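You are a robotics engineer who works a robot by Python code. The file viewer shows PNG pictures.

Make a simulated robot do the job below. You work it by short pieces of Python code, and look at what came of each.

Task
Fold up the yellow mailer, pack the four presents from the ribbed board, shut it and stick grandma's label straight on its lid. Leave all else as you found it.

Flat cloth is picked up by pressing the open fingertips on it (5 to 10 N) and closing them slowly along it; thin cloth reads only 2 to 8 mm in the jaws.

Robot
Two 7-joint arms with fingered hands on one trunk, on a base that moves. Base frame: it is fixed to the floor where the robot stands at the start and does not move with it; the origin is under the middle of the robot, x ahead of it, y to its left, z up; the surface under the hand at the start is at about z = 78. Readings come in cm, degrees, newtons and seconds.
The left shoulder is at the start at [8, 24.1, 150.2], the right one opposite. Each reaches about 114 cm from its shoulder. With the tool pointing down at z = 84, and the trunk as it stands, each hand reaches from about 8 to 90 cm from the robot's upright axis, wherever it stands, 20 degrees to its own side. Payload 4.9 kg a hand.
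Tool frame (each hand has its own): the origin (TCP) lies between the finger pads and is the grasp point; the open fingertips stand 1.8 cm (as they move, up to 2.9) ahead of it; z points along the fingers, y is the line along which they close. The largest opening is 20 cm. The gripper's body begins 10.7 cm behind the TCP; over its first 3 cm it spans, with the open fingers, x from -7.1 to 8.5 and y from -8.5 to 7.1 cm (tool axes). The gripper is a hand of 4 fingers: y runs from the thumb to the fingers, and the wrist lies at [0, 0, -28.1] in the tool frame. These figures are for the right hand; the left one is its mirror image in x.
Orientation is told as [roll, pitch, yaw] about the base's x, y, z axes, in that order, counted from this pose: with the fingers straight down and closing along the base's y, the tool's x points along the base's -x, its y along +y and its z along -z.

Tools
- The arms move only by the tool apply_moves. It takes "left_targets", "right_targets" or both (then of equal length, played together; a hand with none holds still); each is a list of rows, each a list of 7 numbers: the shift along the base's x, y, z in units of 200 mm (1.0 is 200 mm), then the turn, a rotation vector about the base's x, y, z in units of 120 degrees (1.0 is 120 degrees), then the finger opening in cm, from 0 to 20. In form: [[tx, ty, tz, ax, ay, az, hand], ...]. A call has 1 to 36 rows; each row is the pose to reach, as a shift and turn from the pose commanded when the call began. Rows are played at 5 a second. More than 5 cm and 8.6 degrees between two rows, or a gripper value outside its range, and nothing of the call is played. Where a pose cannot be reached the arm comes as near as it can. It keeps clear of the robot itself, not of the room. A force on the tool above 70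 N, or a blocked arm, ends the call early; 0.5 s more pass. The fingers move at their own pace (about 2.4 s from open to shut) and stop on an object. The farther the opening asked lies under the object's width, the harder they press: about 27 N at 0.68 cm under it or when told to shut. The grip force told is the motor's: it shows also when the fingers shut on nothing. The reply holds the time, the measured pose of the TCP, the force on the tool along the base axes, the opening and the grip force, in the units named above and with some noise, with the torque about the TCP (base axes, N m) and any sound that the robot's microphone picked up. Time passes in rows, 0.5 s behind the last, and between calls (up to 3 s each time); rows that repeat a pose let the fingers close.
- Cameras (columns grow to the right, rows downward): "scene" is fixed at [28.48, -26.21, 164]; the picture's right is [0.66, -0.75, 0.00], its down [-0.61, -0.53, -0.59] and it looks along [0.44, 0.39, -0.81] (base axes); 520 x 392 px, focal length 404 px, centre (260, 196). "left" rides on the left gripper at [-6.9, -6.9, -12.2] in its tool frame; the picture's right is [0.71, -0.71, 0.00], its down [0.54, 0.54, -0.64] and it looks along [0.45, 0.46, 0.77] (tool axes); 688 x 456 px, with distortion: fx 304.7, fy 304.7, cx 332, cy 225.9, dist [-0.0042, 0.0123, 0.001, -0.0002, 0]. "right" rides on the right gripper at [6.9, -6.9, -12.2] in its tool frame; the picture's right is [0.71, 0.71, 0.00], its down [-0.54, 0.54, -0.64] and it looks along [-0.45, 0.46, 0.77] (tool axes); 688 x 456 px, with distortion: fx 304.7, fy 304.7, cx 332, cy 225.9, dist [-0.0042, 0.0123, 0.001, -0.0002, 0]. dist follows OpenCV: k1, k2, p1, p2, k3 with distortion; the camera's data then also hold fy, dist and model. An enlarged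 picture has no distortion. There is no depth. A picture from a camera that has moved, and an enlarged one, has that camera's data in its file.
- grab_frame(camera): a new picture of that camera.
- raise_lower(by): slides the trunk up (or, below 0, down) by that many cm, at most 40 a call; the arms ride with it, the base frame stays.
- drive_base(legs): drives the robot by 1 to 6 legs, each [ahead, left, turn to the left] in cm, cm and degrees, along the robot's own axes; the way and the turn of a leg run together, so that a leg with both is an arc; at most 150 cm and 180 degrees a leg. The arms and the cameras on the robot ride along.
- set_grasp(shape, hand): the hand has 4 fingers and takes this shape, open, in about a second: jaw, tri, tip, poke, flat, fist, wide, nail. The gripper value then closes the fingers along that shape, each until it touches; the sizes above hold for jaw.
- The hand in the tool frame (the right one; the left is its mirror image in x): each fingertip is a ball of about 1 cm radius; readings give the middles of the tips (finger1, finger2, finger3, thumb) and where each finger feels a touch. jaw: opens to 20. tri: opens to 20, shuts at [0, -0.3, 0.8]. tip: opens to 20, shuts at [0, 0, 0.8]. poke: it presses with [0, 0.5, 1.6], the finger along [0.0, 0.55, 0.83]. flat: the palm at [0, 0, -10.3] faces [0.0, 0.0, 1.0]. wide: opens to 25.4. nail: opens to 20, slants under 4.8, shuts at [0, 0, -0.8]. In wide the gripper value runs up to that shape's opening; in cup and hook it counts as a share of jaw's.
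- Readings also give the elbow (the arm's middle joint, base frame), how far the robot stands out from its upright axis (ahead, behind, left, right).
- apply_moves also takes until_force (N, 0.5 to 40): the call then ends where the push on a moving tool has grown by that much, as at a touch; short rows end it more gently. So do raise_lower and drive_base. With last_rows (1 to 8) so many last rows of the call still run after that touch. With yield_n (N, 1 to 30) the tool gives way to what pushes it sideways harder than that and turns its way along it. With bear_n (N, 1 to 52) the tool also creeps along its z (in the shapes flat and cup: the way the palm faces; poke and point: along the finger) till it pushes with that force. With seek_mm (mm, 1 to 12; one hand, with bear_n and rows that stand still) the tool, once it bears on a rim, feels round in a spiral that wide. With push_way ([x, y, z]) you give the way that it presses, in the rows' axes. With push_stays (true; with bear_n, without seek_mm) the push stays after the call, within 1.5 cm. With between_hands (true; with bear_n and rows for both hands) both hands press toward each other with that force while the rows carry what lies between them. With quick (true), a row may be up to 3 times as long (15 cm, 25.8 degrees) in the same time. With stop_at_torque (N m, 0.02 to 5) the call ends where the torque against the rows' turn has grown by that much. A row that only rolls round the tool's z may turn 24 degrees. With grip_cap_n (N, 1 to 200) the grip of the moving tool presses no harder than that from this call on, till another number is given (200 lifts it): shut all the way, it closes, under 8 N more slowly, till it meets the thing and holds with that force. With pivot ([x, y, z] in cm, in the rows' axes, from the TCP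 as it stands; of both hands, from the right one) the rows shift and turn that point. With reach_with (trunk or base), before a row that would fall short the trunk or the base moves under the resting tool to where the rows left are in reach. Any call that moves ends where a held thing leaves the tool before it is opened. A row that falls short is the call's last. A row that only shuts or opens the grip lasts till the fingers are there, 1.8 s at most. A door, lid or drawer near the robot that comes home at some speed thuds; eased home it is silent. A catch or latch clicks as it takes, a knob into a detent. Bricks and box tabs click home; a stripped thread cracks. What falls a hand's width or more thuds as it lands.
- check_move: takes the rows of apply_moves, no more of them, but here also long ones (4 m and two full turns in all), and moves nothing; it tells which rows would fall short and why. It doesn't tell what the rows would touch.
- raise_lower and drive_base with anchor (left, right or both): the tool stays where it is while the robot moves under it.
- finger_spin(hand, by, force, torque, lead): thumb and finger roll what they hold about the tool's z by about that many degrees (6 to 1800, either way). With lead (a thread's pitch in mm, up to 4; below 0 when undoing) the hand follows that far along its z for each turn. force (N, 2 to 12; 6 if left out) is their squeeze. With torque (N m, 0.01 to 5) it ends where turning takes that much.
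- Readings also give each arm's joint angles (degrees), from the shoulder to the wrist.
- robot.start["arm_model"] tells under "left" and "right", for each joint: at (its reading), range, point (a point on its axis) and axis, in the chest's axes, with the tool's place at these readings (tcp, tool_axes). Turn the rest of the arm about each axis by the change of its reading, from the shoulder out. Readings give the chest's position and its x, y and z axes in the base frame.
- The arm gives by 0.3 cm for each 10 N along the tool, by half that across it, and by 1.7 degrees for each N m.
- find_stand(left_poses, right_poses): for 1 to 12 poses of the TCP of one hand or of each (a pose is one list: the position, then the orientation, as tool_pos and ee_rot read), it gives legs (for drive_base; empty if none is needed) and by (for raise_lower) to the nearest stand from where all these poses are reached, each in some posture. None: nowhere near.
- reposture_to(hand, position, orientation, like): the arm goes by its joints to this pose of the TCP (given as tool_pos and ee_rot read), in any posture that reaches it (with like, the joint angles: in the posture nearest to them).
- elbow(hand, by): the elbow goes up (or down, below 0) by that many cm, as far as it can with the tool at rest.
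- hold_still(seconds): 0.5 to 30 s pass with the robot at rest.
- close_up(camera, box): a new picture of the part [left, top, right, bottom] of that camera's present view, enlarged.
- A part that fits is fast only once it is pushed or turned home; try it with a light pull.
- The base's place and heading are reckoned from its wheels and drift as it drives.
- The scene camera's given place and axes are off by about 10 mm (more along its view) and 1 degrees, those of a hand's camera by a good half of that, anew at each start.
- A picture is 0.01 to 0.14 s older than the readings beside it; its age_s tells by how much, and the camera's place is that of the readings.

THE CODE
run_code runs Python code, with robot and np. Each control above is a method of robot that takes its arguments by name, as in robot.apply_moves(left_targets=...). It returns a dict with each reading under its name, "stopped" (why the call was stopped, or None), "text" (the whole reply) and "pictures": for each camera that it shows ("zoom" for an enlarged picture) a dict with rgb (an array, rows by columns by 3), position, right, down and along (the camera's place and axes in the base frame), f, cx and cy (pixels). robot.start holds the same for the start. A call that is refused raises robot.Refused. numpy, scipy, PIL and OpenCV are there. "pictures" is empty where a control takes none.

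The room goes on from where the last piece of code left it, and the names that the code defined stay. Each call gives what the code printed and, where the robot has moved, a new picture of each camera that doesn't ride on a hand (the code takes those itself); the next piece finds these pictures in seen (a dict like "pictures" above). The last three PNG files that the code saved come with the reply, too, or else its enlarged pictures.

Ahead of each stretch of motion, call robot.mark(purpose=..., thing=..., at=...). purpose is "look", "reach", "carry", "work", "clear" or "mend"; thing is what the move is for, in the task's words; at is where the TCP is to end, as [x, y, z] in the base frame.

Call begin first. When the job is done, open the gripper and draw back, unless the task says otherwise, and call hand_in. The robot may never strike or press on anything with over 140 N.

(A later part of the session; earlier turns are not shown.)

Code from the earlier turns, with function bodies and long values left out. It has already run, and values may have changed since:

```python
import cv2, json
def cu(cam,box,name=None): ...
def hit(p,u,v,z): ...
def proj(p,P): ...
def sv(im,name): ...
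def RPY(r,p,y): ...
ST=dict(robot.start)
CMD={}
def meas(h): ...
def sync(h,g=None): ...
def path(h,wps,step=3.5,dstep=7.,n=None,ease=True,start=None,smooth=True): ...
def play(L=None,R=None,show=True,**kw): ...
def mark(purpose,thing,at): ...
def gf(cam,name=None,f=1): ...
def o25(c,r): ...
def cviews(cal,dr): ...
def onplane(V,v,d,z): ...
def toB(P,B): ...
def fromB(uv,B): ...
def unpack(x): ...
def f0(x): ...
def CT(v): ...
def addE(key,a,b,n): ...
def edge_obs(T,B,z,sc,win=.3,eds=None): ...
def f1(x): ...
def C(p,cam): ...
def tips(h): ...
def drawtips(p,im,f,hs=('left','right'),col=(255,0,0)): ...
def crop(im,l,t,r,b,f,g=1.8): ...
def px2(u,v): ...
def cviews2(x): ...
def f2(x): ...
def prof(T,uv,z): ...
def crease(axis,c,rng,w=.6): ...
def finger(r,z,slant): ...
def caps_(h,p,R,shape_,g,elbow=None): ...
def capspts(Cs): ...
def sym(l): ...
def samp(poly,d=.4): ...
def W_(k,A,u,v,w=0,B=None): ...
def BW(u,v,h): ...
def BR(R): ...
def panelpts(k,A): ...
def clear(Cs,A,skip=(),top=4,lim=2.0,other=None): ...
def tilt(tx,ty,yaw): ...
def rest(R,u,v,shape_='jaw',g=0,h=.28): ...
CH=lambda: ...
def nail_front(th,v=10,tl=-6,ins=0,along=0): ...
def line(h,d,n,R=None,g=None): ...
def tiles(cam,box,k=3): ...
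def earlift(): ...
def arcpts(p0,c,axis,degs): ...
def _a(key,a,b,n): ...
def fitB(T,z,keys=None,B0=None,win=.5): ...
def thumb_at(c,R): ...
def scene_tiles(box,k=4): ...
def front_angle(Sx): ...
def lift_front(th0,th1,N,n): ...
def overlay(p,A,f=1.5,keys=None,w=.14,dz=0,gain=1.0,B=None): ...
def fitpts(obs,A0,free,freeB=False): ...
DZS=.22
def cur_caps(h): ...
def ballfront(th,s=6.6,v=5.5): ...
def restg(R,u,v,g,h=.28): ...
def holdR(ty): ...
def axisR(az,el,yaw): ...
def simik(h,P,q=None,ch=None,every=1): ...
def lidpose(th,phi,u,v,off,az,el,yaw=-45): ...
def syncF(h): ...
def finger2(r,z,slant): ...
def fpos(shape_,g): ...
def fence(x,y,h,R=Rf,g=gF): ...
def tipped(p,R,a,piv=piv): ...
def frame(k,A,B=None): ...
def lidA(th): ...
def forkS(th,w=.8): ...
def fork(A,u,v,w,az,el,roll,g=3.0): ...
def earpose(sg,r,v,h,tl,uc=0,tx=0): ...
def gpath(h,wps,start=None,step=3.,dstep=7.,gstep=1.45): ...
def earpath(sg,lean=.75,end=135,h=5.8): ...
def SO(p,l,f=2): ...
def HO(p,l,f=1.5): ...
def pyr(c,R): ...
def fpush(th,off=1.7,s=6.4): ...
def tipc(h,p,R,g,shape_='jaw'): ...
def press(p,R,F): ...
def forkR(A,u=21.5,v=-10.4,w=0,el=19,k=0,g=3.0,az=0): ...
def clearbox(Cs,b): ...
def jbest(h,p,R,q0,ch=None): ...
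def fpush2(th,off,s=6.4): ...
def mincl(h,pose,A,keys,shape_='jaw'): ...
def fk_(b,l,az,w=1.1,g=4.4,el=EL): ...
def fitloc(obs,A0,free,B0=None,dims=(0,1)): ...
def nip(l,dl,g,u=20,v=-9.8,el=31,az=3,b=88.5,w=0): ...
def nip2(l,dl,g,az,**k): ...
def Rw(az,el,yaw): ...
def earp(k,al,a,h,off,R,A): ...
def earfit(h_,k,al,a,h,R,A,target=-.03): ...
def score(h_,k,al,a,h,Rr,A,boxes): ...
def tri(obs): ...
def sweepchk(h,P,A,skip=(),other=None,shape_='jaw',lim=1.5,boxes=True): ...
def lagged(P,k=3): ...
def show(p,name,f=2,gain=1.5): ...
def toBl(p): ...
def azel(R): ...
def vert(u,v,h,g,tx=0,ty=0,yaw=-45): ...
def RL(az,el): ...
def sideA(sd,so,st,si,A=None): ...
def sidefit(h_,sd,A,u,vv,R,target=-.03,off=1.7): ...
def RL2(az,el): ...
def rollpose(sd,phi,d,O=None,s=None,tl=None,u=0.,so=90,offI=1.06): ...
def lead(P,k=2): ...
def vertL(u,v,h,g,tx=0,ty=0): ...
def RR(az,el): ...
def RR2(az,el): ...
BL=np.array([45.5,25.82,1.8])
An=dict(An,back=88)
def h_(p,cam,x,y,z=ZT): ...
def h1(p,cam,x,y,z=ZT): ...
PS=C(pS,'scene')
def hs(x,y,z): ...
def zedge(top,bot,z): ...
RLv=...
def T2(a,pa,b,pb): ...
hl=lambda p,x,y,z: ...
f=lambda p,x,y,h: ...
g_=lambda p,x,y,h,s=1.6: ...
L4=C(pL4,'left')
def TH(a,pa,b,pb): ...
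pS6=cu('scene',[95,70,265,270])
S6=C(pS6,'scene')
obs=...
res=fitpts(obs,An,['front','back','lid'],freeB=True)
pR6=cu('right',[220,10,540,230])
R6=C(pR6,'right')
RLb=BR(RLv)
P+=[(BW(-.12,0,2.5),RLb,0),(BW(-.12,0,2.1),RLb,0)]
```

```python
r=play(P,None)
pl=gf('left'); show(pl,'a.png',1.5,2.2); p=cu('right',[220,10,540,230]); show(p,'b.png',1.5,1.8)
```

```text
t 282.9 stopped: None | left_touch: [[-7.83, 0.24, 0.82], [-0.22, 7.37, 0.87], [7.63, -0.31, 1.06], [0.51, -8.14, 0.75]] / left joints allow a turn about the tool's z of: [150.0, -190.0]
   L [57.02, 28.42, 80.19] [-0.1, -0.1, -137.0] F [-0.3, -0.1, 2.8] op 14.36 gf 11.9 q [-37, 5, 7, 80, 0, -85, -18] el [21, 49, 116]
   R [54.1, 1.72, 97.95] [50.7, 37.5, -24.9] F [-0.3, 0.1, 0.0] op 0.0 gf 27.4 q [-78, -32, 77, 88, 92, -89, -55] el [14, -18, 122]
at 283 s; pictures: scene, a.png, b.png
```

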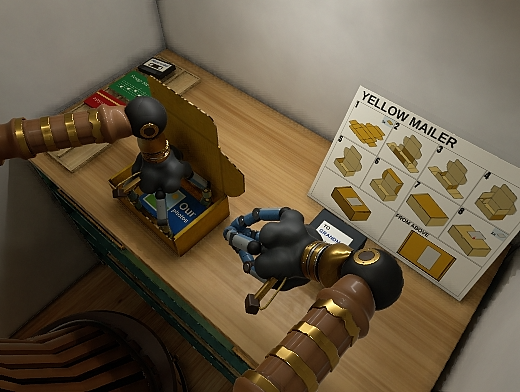

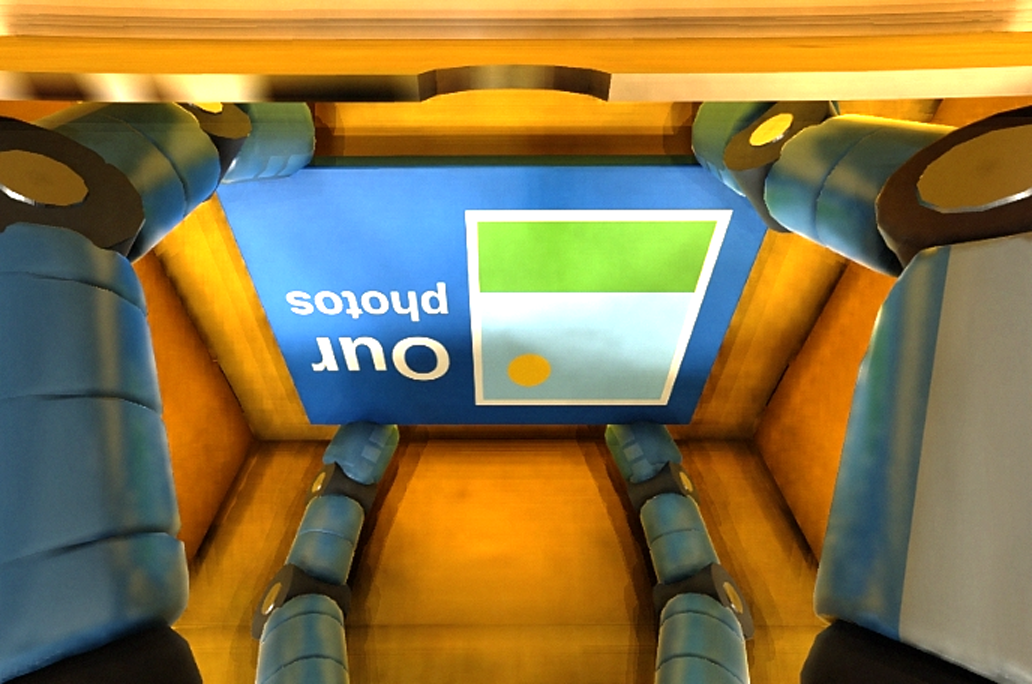

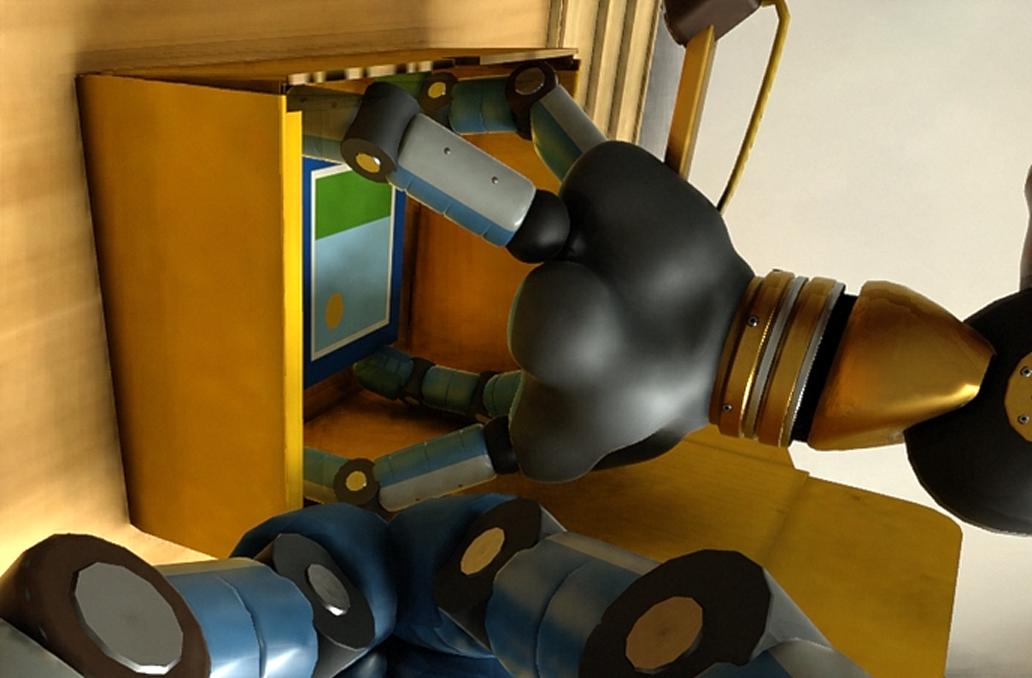

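```python
sync('left',0); p0=CMD['left'][0].copy()
Rch=RPY(0,0,-135+3.3); pch=np.array([68.5,71.2,83.2])
P=[(p0,RLb,16.2)]*4+path('left',[(BW(-.05,-.1,5.5),RLb,16.0),(BW(-.6,0.5,10.6),RLb,13),(BW(-1.1,5,12.2),RLb,11),(BW(-1.3,22,12.2),RLb,11),(np.array([60,62,88.5]),Rch,11),(np.array([67.3,70.2,85.5]),Rch,11),(pch,Rch,11)],start=(p0,RLb,16.2),step=3.8)
sweepchk('left',P[3:],An,skip=('floor','table'),lim=1.2)
o=simik('left',P,every=5)
```

```text
0 [57.  28.4 80.2] [   0.    0. -137.] 16.2 [(-0.1, 'p1', 'back'), (-0.1, 'p1', 'lid'), (-0.1, 'p2', 'back')] 
   1 [56.9 28.5 82.7] [   0.    0. -137.] 16.1 [(0.1, 'p1', 'lid'), (0.1, 'p2', 'lid'), (0.2, 'm1', 'lid')] 
   2 [56.7 28.6 85.1] [   0.    0. -137.] 15.2 [(0.4, 'p1', 'lid'), (0.4, 'p2', 'lid'), (0.6, 'm1', 'lid')] 
   3 [56.4 28.9 87.7] [   0.    0. -137.] 13.8 [(0.9, 'p1', 'lid'), (0.9, 'p2', 'lid'), (1.1, 'm1', 'lid')] 
   4 [56.2 29.8 89.3] [   0.    0. -137.] 12.5 [] 
   5 [55.9 33.  90.2] [   0.    0. -137.] 11.3 [] 
   6 [55.9 36.1 90.3] [   0.    0. -137.] 11.0 [] 
   7 [56.  39.5 90.3] [   0.    0. -137.] 11.0 [] 
   8 [56.  43.  90.3] [   0.    0. -137.] 11.0 [] 
   9 [56.1 46.6 90.3] [   0.    0. -137.] 11.0 [] 
   10 [56.3 50.1 90.3] [   0.    0. -137.] 11.0 [] 
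   11 [56.7 53.6 90.1] [   0.    0. -136.] 11.0 [] 
   12 [57.7 57.  89.6] [   0.    0. -134.] 11.0 [] 
   13 [59.  60.1 89. ] [   0.    0. -133.] 11.0 [] 
   14 [60.4 62.7 88.3] [   0.    0. -132.] 11.0 [] 
   15 [62.2 65.1 87.8] [   0.    0. -132.] 11.0 [] 
   16 [64.2 67.3 87.1] [   0.    0. -132.] 11.0 [] 
   17 [66.  69.1 86.4] [   0.    0. -132.] 11.0 [] 
   18 [67.5 70.3 85.3] [   0.    0. -132.] 11.0 [] 
   19 [68.5 71.2 83.2] [   0.    0. -132.] 11.0 [] 
   0 [57.  28.4 80.2] [-37   5   7  80   0 -85 -18] 0.0 [ 21.  48. 116.]
   5 [56.7 28.6 85.1] [-37   3   7  89   0 -92 -18] 0.0 [ 21.  49. 116.]
   10 [56.  39.5 90.3] [ -31   -3   13  103    1 -100  -28] 0.0 [ 17.  53. 115.]
   15 [57.7 57.  89.6] [-21  -4  26 102   2 -99 -48] 0.0 [ 16.  54. 115.]
   20 [66.  69.1 86.4] [ -9  12  33  81  -7 -92 -66] 0.0 [ 28.  53. 117.]
   22 [68.5 71.2 83.2] [ -5  18  34  70 -10 -85 -69] 0.0 [ 32.  53. 119.]
at 283 s; pictures: none, as the robot has not moved
```

```python
mark('reach','chocolate (present), after letting go of the photo book',pch)
r=play(P,None)
pl=gf('left'); show(pl,'a.png',2,1.5); pS7=cu('scene',[60,50,265,270]); show(pS7,'b.png',2,1.6)
```

```text
t 288.0 stopped: None | left joints allow a turn about the tool's z of: [110.0, -280.0]
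   L [68.11, 71.14, 83.13] [0.1, -0.3, -132.1] F [0.0, 0.2, 0.2] op 10.98 gf 0.0 q [-8, 17, 36, 72, -10, -86, -69] el [31, 53, 119]
   R [54.15, 1.76, 97.94] [50.7, 37.5, -24.9] F [0.7, -1.2, 1.3] op 0.0 gf 27.2 q [-77, -32, 77, 88, 92, -89, -55] el [14, -19, 122]
at 288 s; pictures: scene, a.png, b.png
```

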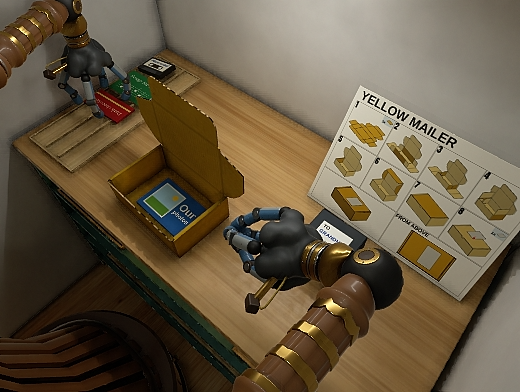

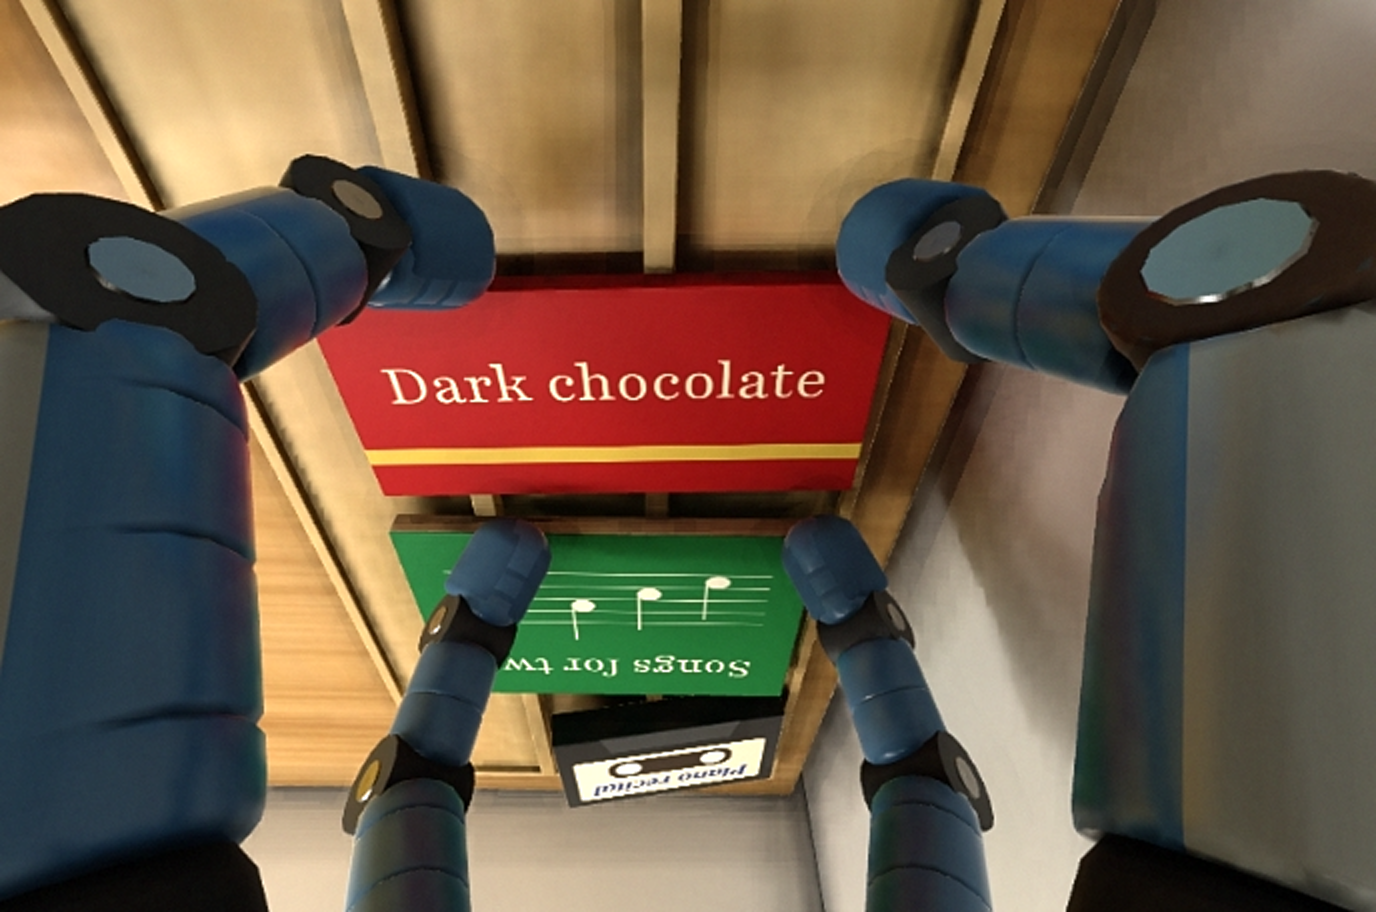

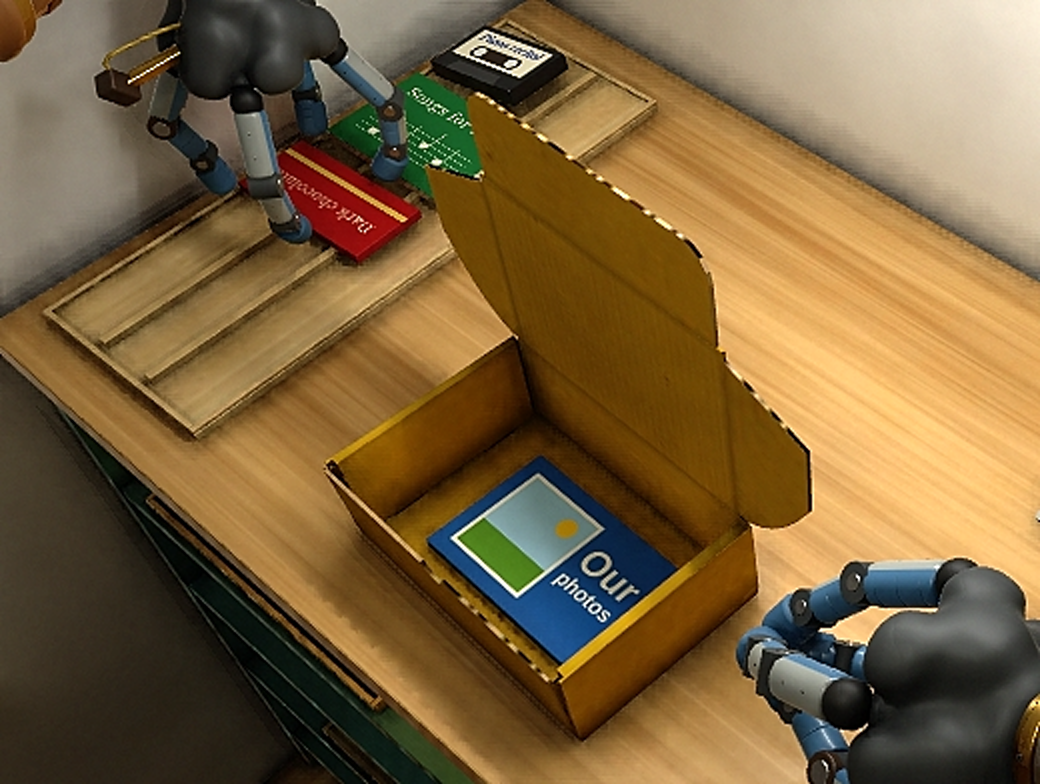

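```python
def tipsW(h):
    p,R=meas(h); return np.array(ST[h+'_fingertips'])@R.T+p
pL5=cu('left',[150,70,510,320]); L5=C(pL5,'left')
im=cv2.resize(np.clip(L5['rgb']*1.5,0,255).astype(np.uint8),None,fx=2,fy=2,interpolation=cv2.INTER_CUBIC)
TW=tipsW('left'); print(TW.round(2))
for t in TW:
    uv=proj(L5,t[None])[0]*2; d=(t-L5['position'])@np.array(L5['along']); cv2.circle(im,tuple(uv.astype(int)),int(L5['f']*2*.95/d),(255,0,255),1)
sv(im,'a.png')
pS8=cu('scene',[85,65,165,130]); S8=C(pS8,'scene')
im=cv2.resize(np.clip(S8['rgb']*1.7,0,255).astype(np.uint8),None,fx=2,fy=2,interpolation=cv2.INTER_CUBIC)
for t in TW:
    uv=proj(S8,t[None]+[0,0,DZS])[0]*2; d=(t-S8['position'])@np.array(S8['along']); cv2.circle(im,tuple(uv.astype(int)),int(S8['f']*2*.95/d),(255,0,255),1)
sv(im,'b.png')
```

```text
[[63.83 66.37 82.35]
 [72.97 66.74 82.38]
 [72.43 75.89 82.36]
 [63.25 75.47 82.32]]
at 288 s; pictures: a.png, b.png
```

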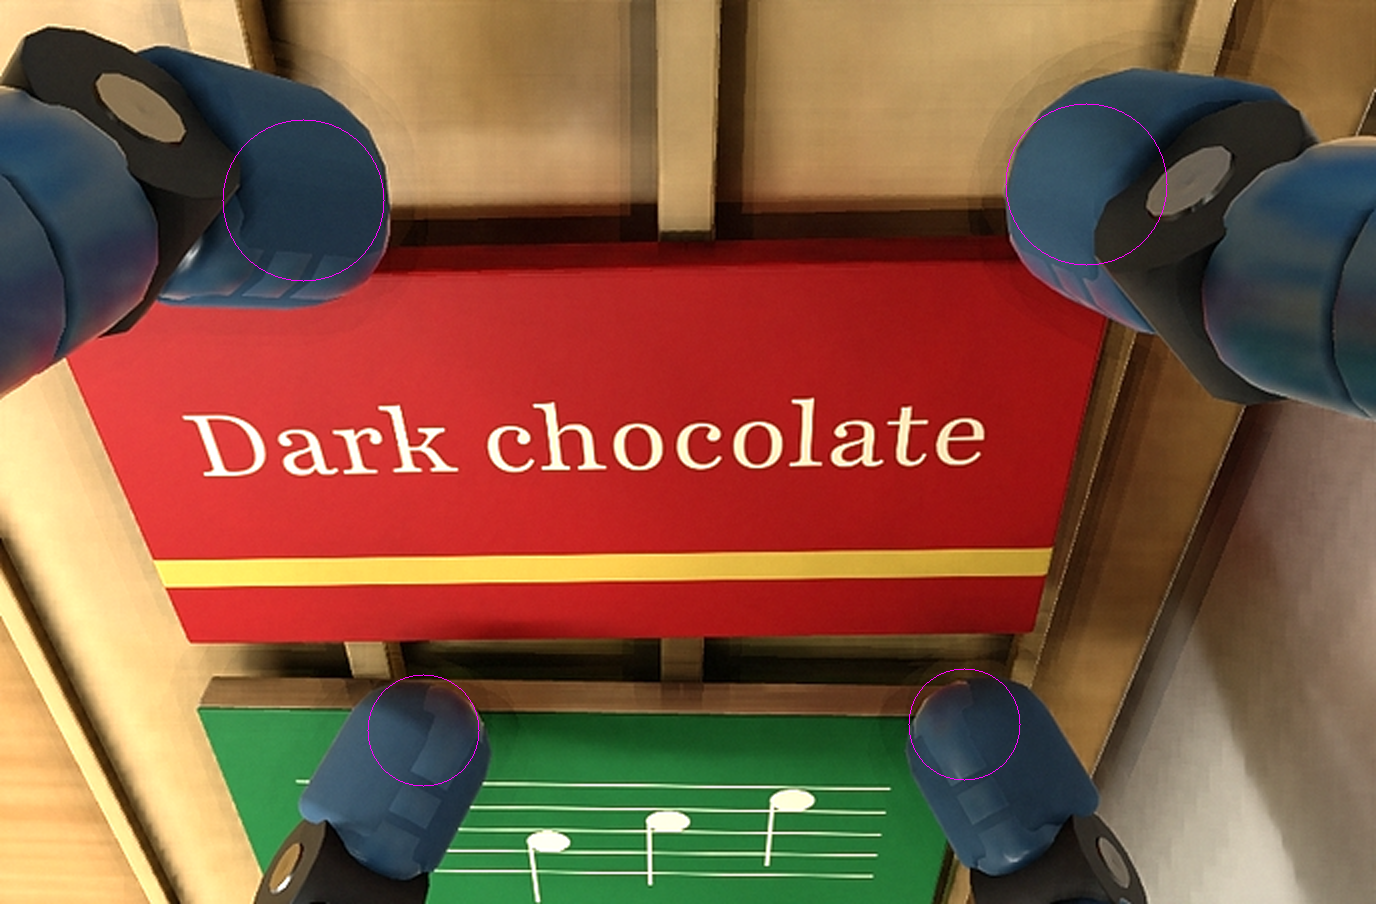

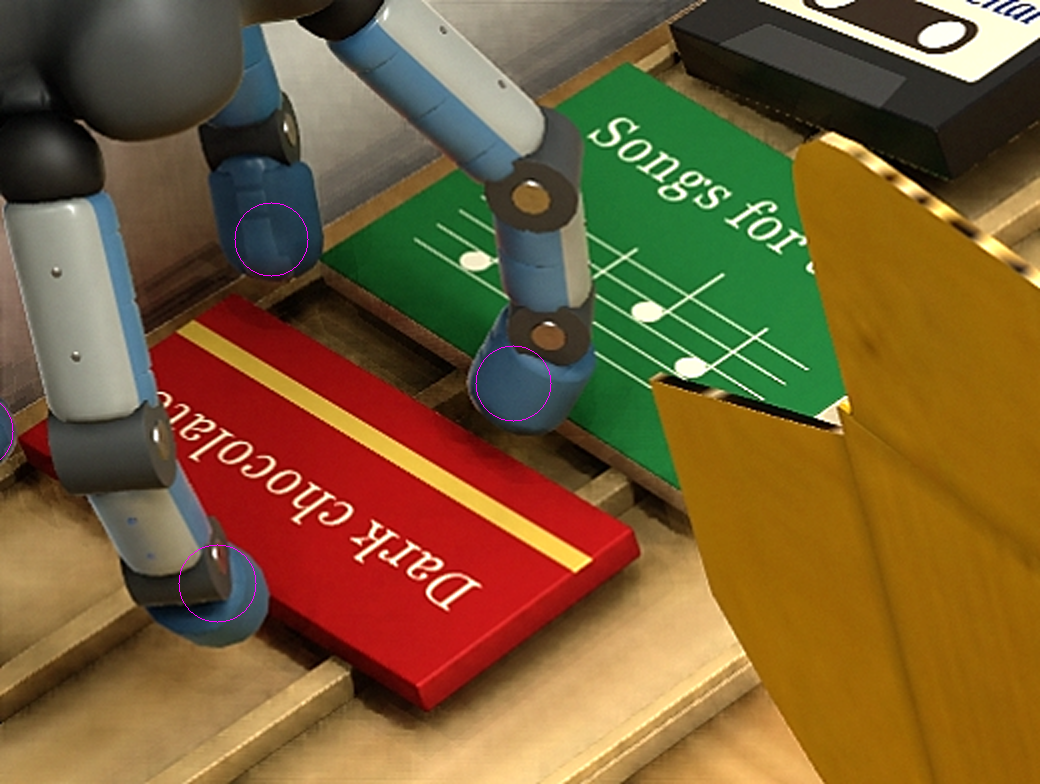

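```python
for z in (80.4,80.7):
    print(z,'choc near',hl(L5,400,272,z),hl(L5,1000,259,z),'far',hl(L5,190,643,z),hl(L5,1035,631,z),'song near',hl(L5,197,709,z),hl(L5,880,715,z))
print('ribC',hl(L5,345,648,79.55),hl(L5,383,648,79.55),hl(L5,196,10,79.55),hl(L5,244,10,79.55),'ribB',hl(L5,660,640,79.55),hl(L5,702,640,79.55))
print('song bottom',hl(L5,215,679,79.55),hl(L5,880,684,79.55))
hs8=lambda x,y,z: hit(S8,x/2,y/2,z+DZS).round(2)
print('scene',[hs8(x,y,80.4).tolist() for x,y in ((233,294),(633,527),(417,688),(320,259),(626,62))])
```

```text
80.4 choc near [65.6  66.87 80.4 ] [65.03 75.26 80.4 ] far [73.03 62.12 80.4 ] [72.02 77.45 80.4 ] song near [74.8  61.82 80.4 ] [74.35 74.99 80.4 ]
80.7 choc near [65.46 66.95 80.7 ] [64.9  75.17 80.7 ] far [72.73 62.3  80.7 ] [71.75 77.31 80.7 ] song near [74.47 62.   80.7 ] [74.03 74.9  80.7 ]
ribC [73.86 64.59 79.55] [73.82 65.33 79.55] [62.51 64.48 79.55] [62.49 65.09 79.55] ribB [73.36 70.69 79.55] [73.33 71.5  79.55]
song bottom [74.84 61.87 79.55] [74.37 75.1  79.55]
scene [[71.55, 77.34, 80.62], [72.65, 62.49, 80.62], [65.64, 61.94, 80.62], [73.87, 76.78, 80.62], [84.26, 77.21, 80.62]]
at 288 s; pictures: none, as the robot has not moved
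```

```python
sync('left',11); p0=CMD['left'][0].copy(); tg=np.array([p0[0]+0.17,p0[1]+0.08,80.88]); R0=CMD['left'][1]
mark('reach','chocolate (present)',tg)
P=[(np.r_[tg[:2],z],Rch,11.5) for z in (82.85,82.5,82.1,81.75,81.4,81.1,80.88)]
r=play(P,None,until_force=6)
print(tipsW('left').round(2))
pl=gf('left'); show(pl,'a.png',1.5,1.5); p=cu('scene',[85,65,165,130]); show(p,'b.png',1.5,1.7)
```

```text
t 289.9 stopped: None | left_touch: [-, [0.61, 7.8, 0.59], -, -] / left joints allow a turn about the tool's z of: [110.0, -280.0]
   L [68.63, 71.23, 80.97] [0.2, 0.5, -131.7] F [0.1, 0.4, 1.0] op 11.45 gf 0.0 q [-7, 18, 36, 68, -10, -82, -68] el [32, 54, 119]
   R [54.13, 1.74, 97.94] [50.7, 37.5, -24.9] F [0.2, -0.4, 0.0] op 0.0 gf 26.3 q [-77, -32, 77, 88, 92, -89, -55] el [14, -19, 122]
[[64.17 66.2  80.1 ]
 [73.61 66.75 80.18]
 [73.16 76.32 80.25]
 [63.7  75.69 80.18]]
at 290 s; pictures: scene, a.png, b.png
```

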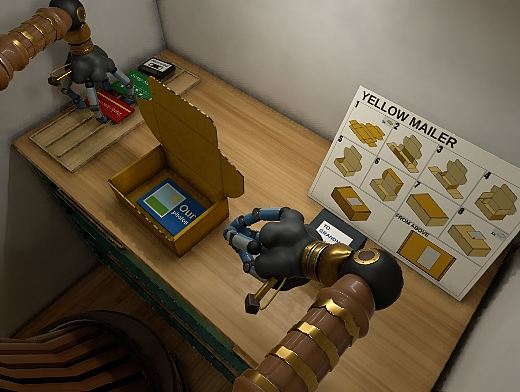

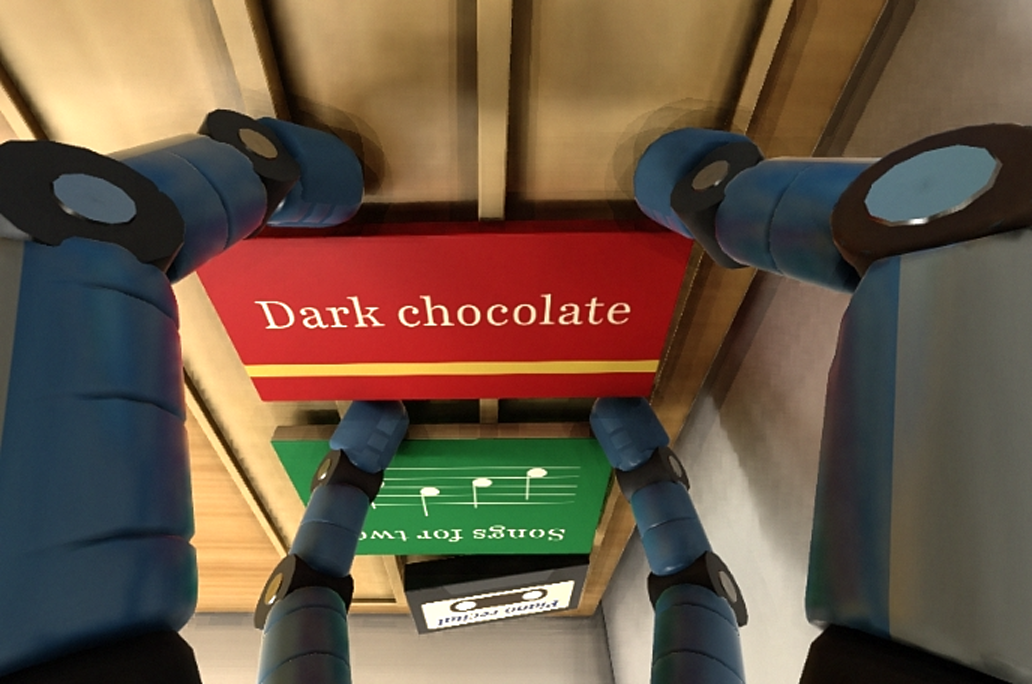

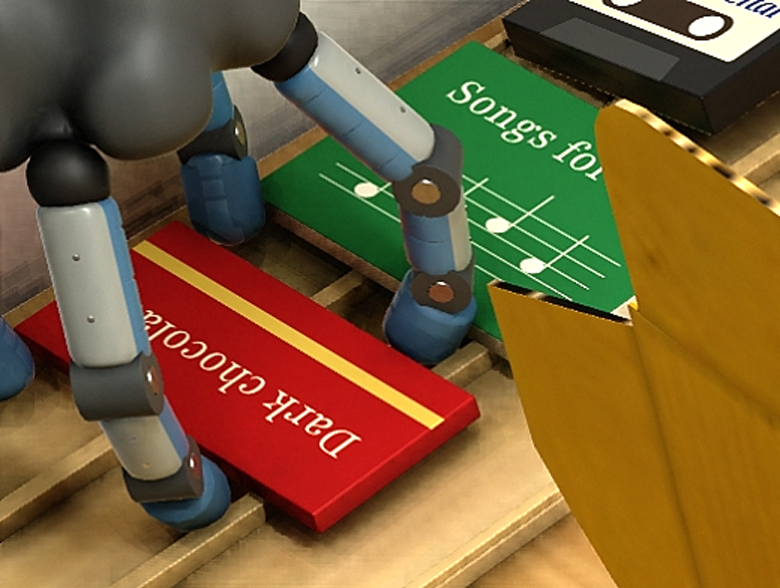

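```python
p0=CMD['left'][0].copy()+[-.15,0,-.08]
r=play([(p0,Rch,0)]*6,None,grip_cap_n=12)
if r['left_grasp_force']>8:
    mark('carry','chocolate into the mailer',BW(0,1.6,3))
    r=play([(p0+[0,0,z],Rch,0) for z in (.3,.9,1.8,2.8)],None)
print(tipsW('left').round(2))
pl=gf('left'); show(pl,'a.png',1.5,1.5); pS7=cu('scene',[60,50,265,270]); S7=C(pS7,'scene'); sv(overlay(S7,An,2,dz=DZS,gain=1.6,w=0),'b.png')
```

```text
t 291.6 stopped: None | left_mean force: [-0.13, -0.14, 0.11] / left_touch: [[-5.06, 0.2, 0.74], [-0.22, 5.15, 0.78], [5.35, -0.18, 0.76], [0.43, -5.22, 0.85]] / right_mean force: [-0.1, 0.11, 0.06] / left joints allow a turn about the tool's z of: [110.0, -280.0]
   L [68.37, 71.13, 80.96] [0.1, 0.5, -131.7] F [-0.7, -0.2, -0.3] op 9.73 gf 12.1 q [-7, 17, 36, 68, -10, -82, -68] el [31, 54, 118]
   R [54.13, 1.74, 97.95] [50.7, 37.5, -24.9] F [0.5, 0.1, 1.3] op 0.0 gf 26.9 q [-77, -32, 77, 88, 92, -89, -55] el [14, -19, 122]
t 292.9 stopped: None | left_touch: [[-5.05, 0.37, 0.66], [-0.19, 5.24, 0.66], [5.4, -0.3, 0.78], [0.5, -5.31, 0.74]] / left joints allow a turn about the tool's z of: [110.0, -280.0]
   L [68.26, 71.32, 83.66] [0.1, 0.5, -131.7] F [-0.5, -0.2, -0.9] op 9.78 gf 11.8 q [-10, 17, 38, 73, -10, -86, -69] el [31, 53, 119]
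   R [54.12, 1.74, 97.95] [50.7, 37.5, -24.8] F [0.0, -0.2, 0.2] op 0.0 gf 26.6 q [-77, -32, 77, 88, 92, -89, -55] el [14, -18, 122]
[[64.38 67.27 82.92]
 [72.82 67.66 82.99]
 [72.38 75.6  82.9 ]
 [63.9  75.15 82.87]]
at 293 s; pictures: scene, a.png, b.png
```

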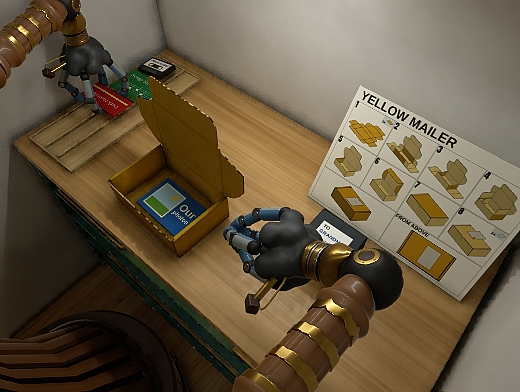

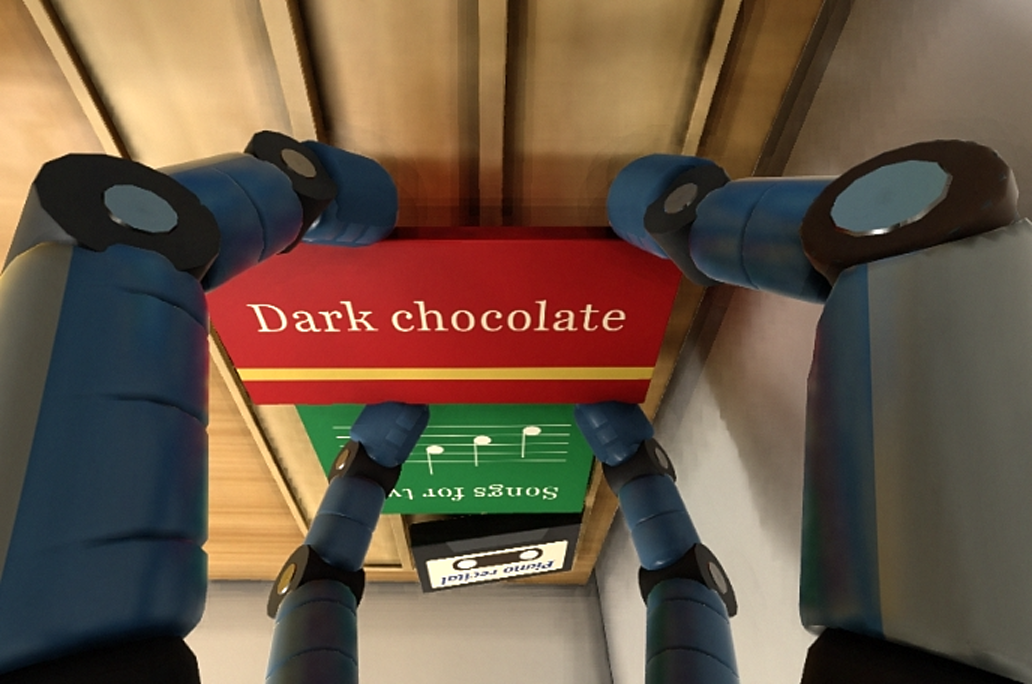

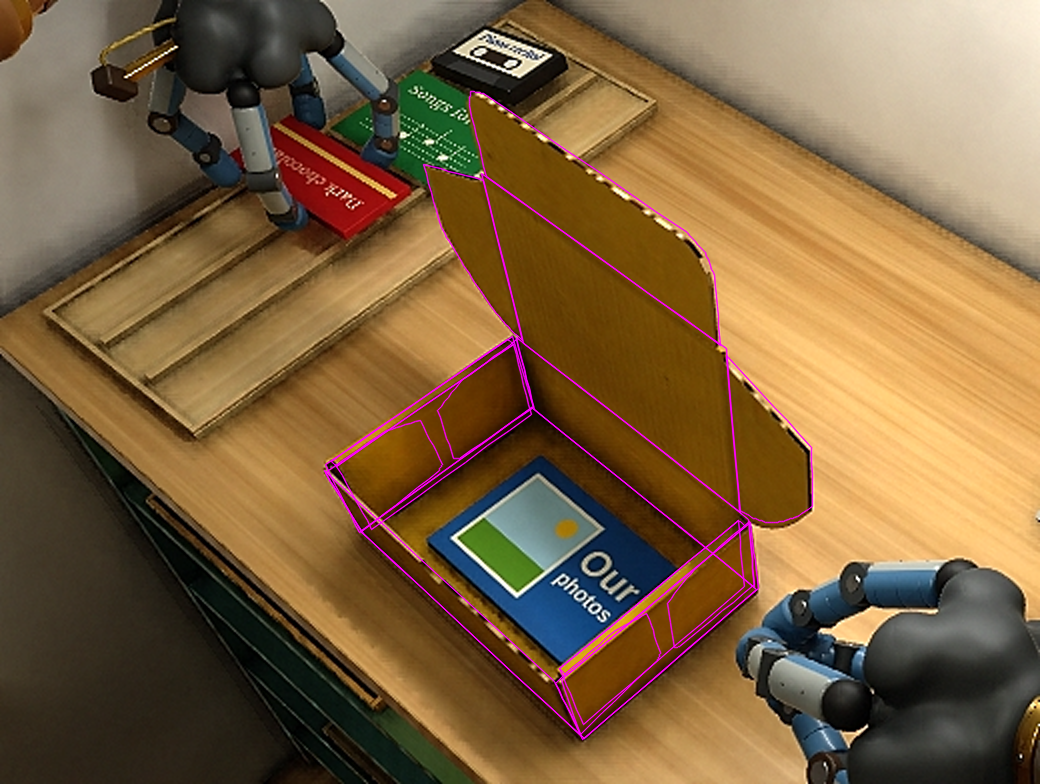

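```python
BL[:]=[56.8,28.5,-2.3]; RLb=BR(RLv); sync('left',0)
P=path('left',[(np.array([65.5,68.5,86.5]),Rch,0),(np.array([59.8,61,89.]),RPY(0,0,-134),0),(BW(-1.5,22,12.2),RLb,0),(BW(-.9,6,12.2),RLb,0),(BW(-.4,2.0,10.4),RLb,0),(BW(-.1,1.4,7),RLb,0),(BW(0,1.4,4.3),RLb,0)],step=3.5)
P+=[(BW(0,1.4,3.45),RLb,0),(BW(0,1.4,3.08),RLb,0)]
cl=[min([c[0] for c in clear(caps_('left',p,R,'jaw',10),An,skip=('floor','table'),lim=3)] or [9]) for p,R,g in P]; print(cl)
if min(cl)>0.4:
    r=play(P,None)
    pl=gf('left'); show(pl,'a.png',1.5,2.2)
```

```text
[9, 9, 9, 9, 9, 9, 9, 2.0, 2.3, 2.3, 2.2, 1.9, 1.9, 1.8, 1.5, 1.2, 0.9, 0.7, 0.7, 0.7]
t 297.3 stopped: None | left_touch: [[-5.1, 0.28, 0.8], [-0.25, 5.39, 0.81], [5.35, -0.32, 0.84], [0.43, -5.31, 0.76]] / left joints allow a turn about the tool's z of: [150.0, -190.0]
   L [56.91, 29.79, 81.16] [0.0, -0.2, -137.2] F [0.4, 0.2, -1.2] op 9.78 gf 12.2 q [-37, 4, 8, 83, 0, -87, -19] el [21, 49, 116]
   R [54.12, 1.72, 97.94] [50.7, 37.5, -24.9] F [0.1, -0.8, 0.2] op 0.0 gf 27.0 q [-78, -32, 77, 88, 92, -89, -55] el [14, -18, 122]
at 297 s; pictures: scene, a.png
```

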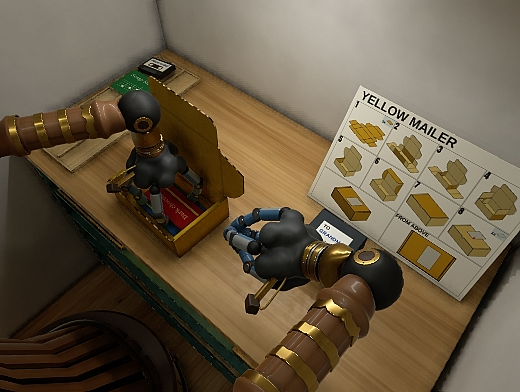

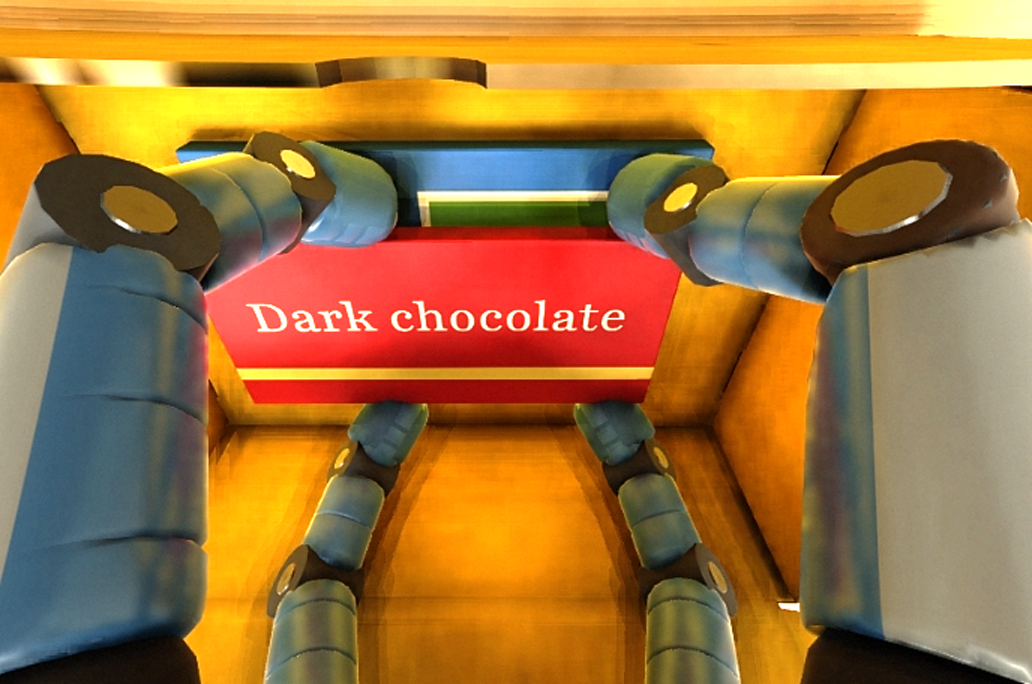

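```python
sync('left',0); p0=CMD['left'][0].copy()+[0,0,-.08]
Rsg=RPY(0,0,-135+2); psg=np.array([76.3,69.2,84.0])
P=[(p0,RLb,11.8)]*4+path('left',[(BW(-.1,1.4,6),RLb,11.8),(BW(-.6,2.2,10.6),RLb,11.3),(BW(-1.1,7,12.2),RLb,11),(BW(-1.4,22,12.2),RLb,11),(np.array([60.5,61.5,89]),Rsg,13),(np.array([69,67.8,86.8]),Rsg,16.8),(psg,Rsg,16.8)],start=(p0,RLb,11.8),step=3.8)
cl=[min([c[0] for c in clear(caps_('left',p,R,'jaw',g),An,skip=('floor','table'),lim=3)] or [9]) for p,R,g in P]; print(cl)
if min(cl)>0.3:
    mark('reach','songbook (present), after letting go of the chocolate',psg)
    r=play(P,None)
    pL6=cu('left',[150,70,510,400]); L6=C(pL6,'left'); show(pL6,'a.png',2,1.5); pS7=cu('scene',[60,50,265,270]); S7=C(pS7,'scene'); sv(overlay(S7,An,2,dz=DZS,gain=1.6,w=0),'b.png')
```

```text
[0.4, 0.4, 0.4, 0.4, 0.6, 0.9, 1.3, 1.7, 1.9, 1.9, 2.2, 2.2, 2.1, 1.6, 9, 9, 9, 9, 9, 9, 9, 9, 9]
t 302.4 stopped: None | left joints allow a turn about the tool's z of: [110.0, -260.0]
   L [76.21, 69.24, 84.01] [0.0, -0.2, -132.7] F [0.4, -0.2, 0.2] op 16.5 gf 0.0 q [-6, 28, 36, 58, -16, -81, -68] el [39, 54, 122]
   R [54.17, 1.74, 97.92] [50.7, 37.5, -24.9] F [0.4, -0.3, -0.6] op 0.0 gf 27.1 q [-77, -32, 77, 88, 92, -89, -55] el [14, -19, 122]
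at 302 s; pictures: scene, a.png, b.png
```

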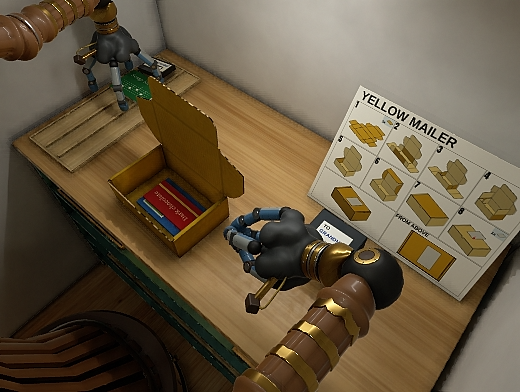

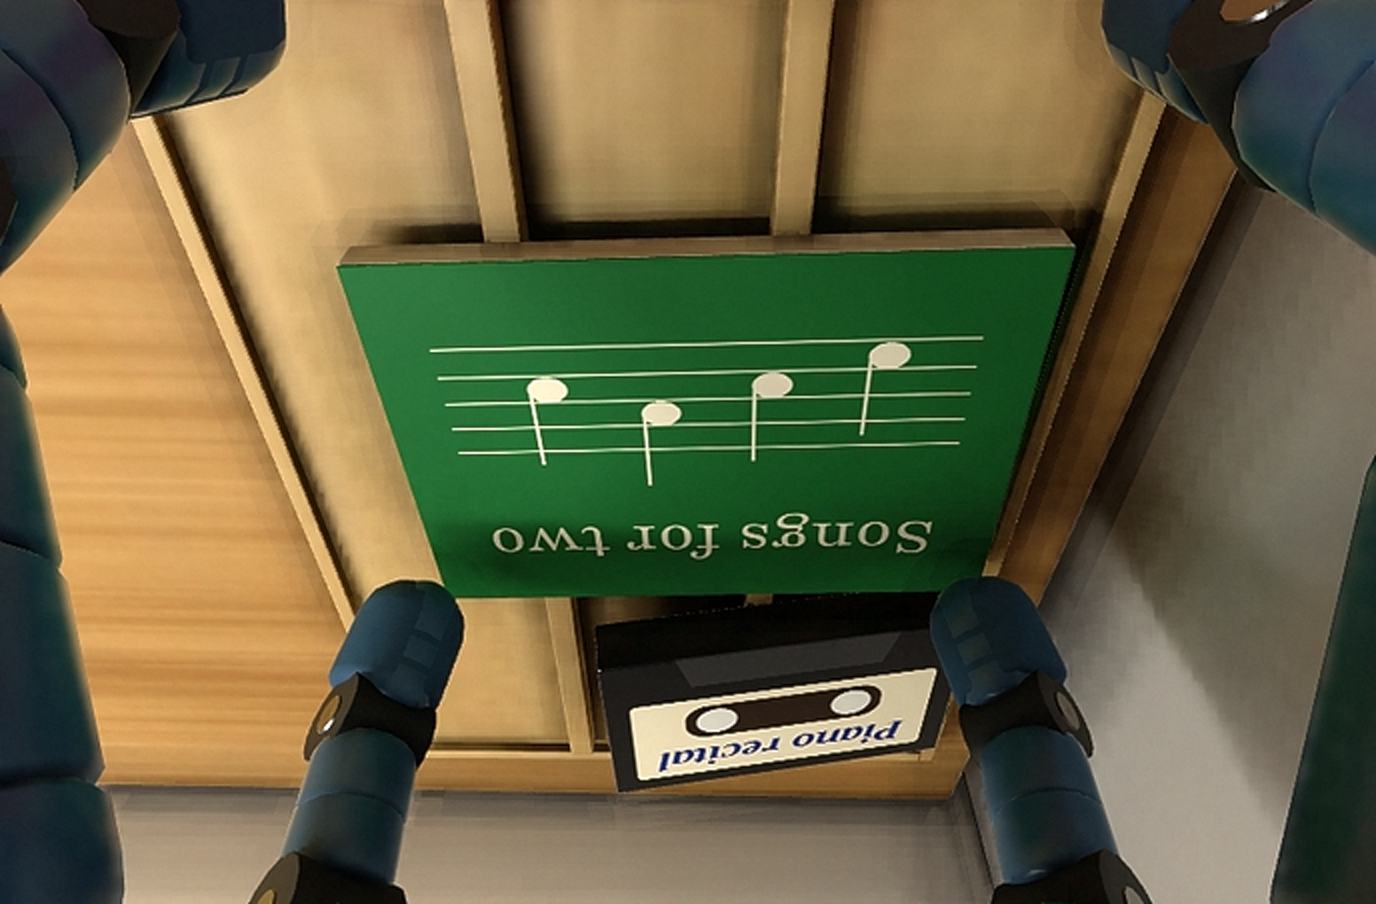

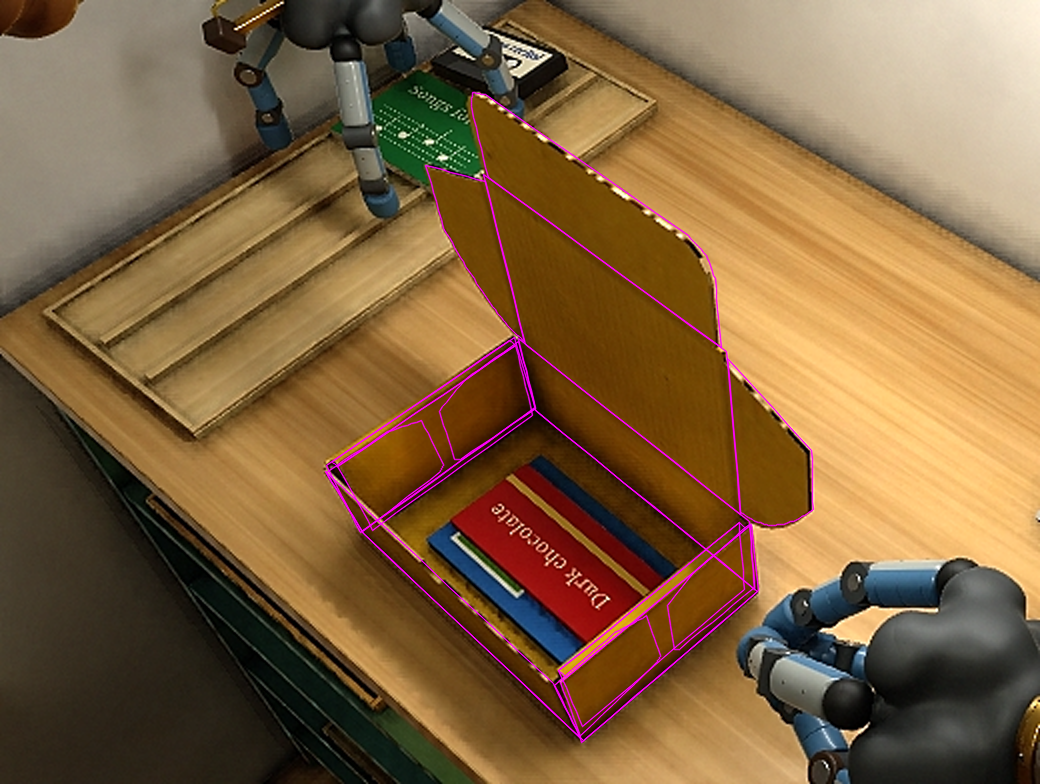

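```python
for z in (80.35,80.65):
    print(z,'near',hl(L6,337,267,z),hl(L6,1076,246,z),'far',hl(L6,465,597,z),hl(L6,930,593,z))
print('ribC',hl(L6,482,238,79.85),hl(L6,520,238,79.85),hl(L6,547,600,79.85),hl(L6,572,600,79.85),'ribB',hl(L6,772,232,79.85),hl(L6,811,232,79.85))
print('cass',TH(L4,(496,772),L6,(603,670)),TH(L4,(514,874),L6,(619,792)))
print('cass tri',T2(L6,(603,670),PS,(688,256)),T2(L6,(619,792),PS,(796,185)))
print(tipsW('left').round(2))
p=cu('left',[290,270,450,380]); show(p,'a.png',2,2.5)
```

```text
80.35 near [75.37 61.94 80.35] [74.38 77.08 80.35] far [85.97 63.09 80.35] [85.33 76.43 80.35]
80.65 near [75.2  62.08 80.65] [74.24 76.93 80.65] far [85.6  63.21 80.65] [84.96 76.29 80.65]
ribC [74.86 64.9  79.85] [74.84 65.7  79.85] [86.65 65.33 79.85] [86.62 66.07 79.85] ribB [74.53 70.94 79.85] [74.5  71.75 79.85]
cass ([86.45, 67.14, 82.39], [0.08, 0.08]) ([93.01, 67.45, 82.48], [0.06, 0.06])
cass tri (array([86.83, 67.14, 81.99]), [0.11, 0.11]) (array([93.62, 67.4 , 81.99]), [0.17, 0.17])
[[69.74 62.31 83.26]
 [83.07 62.88 83.22]
 [82.48 76.   83.23]
 [69.34 75.64 83.22]]
at 302 s; pictures: a.png
```

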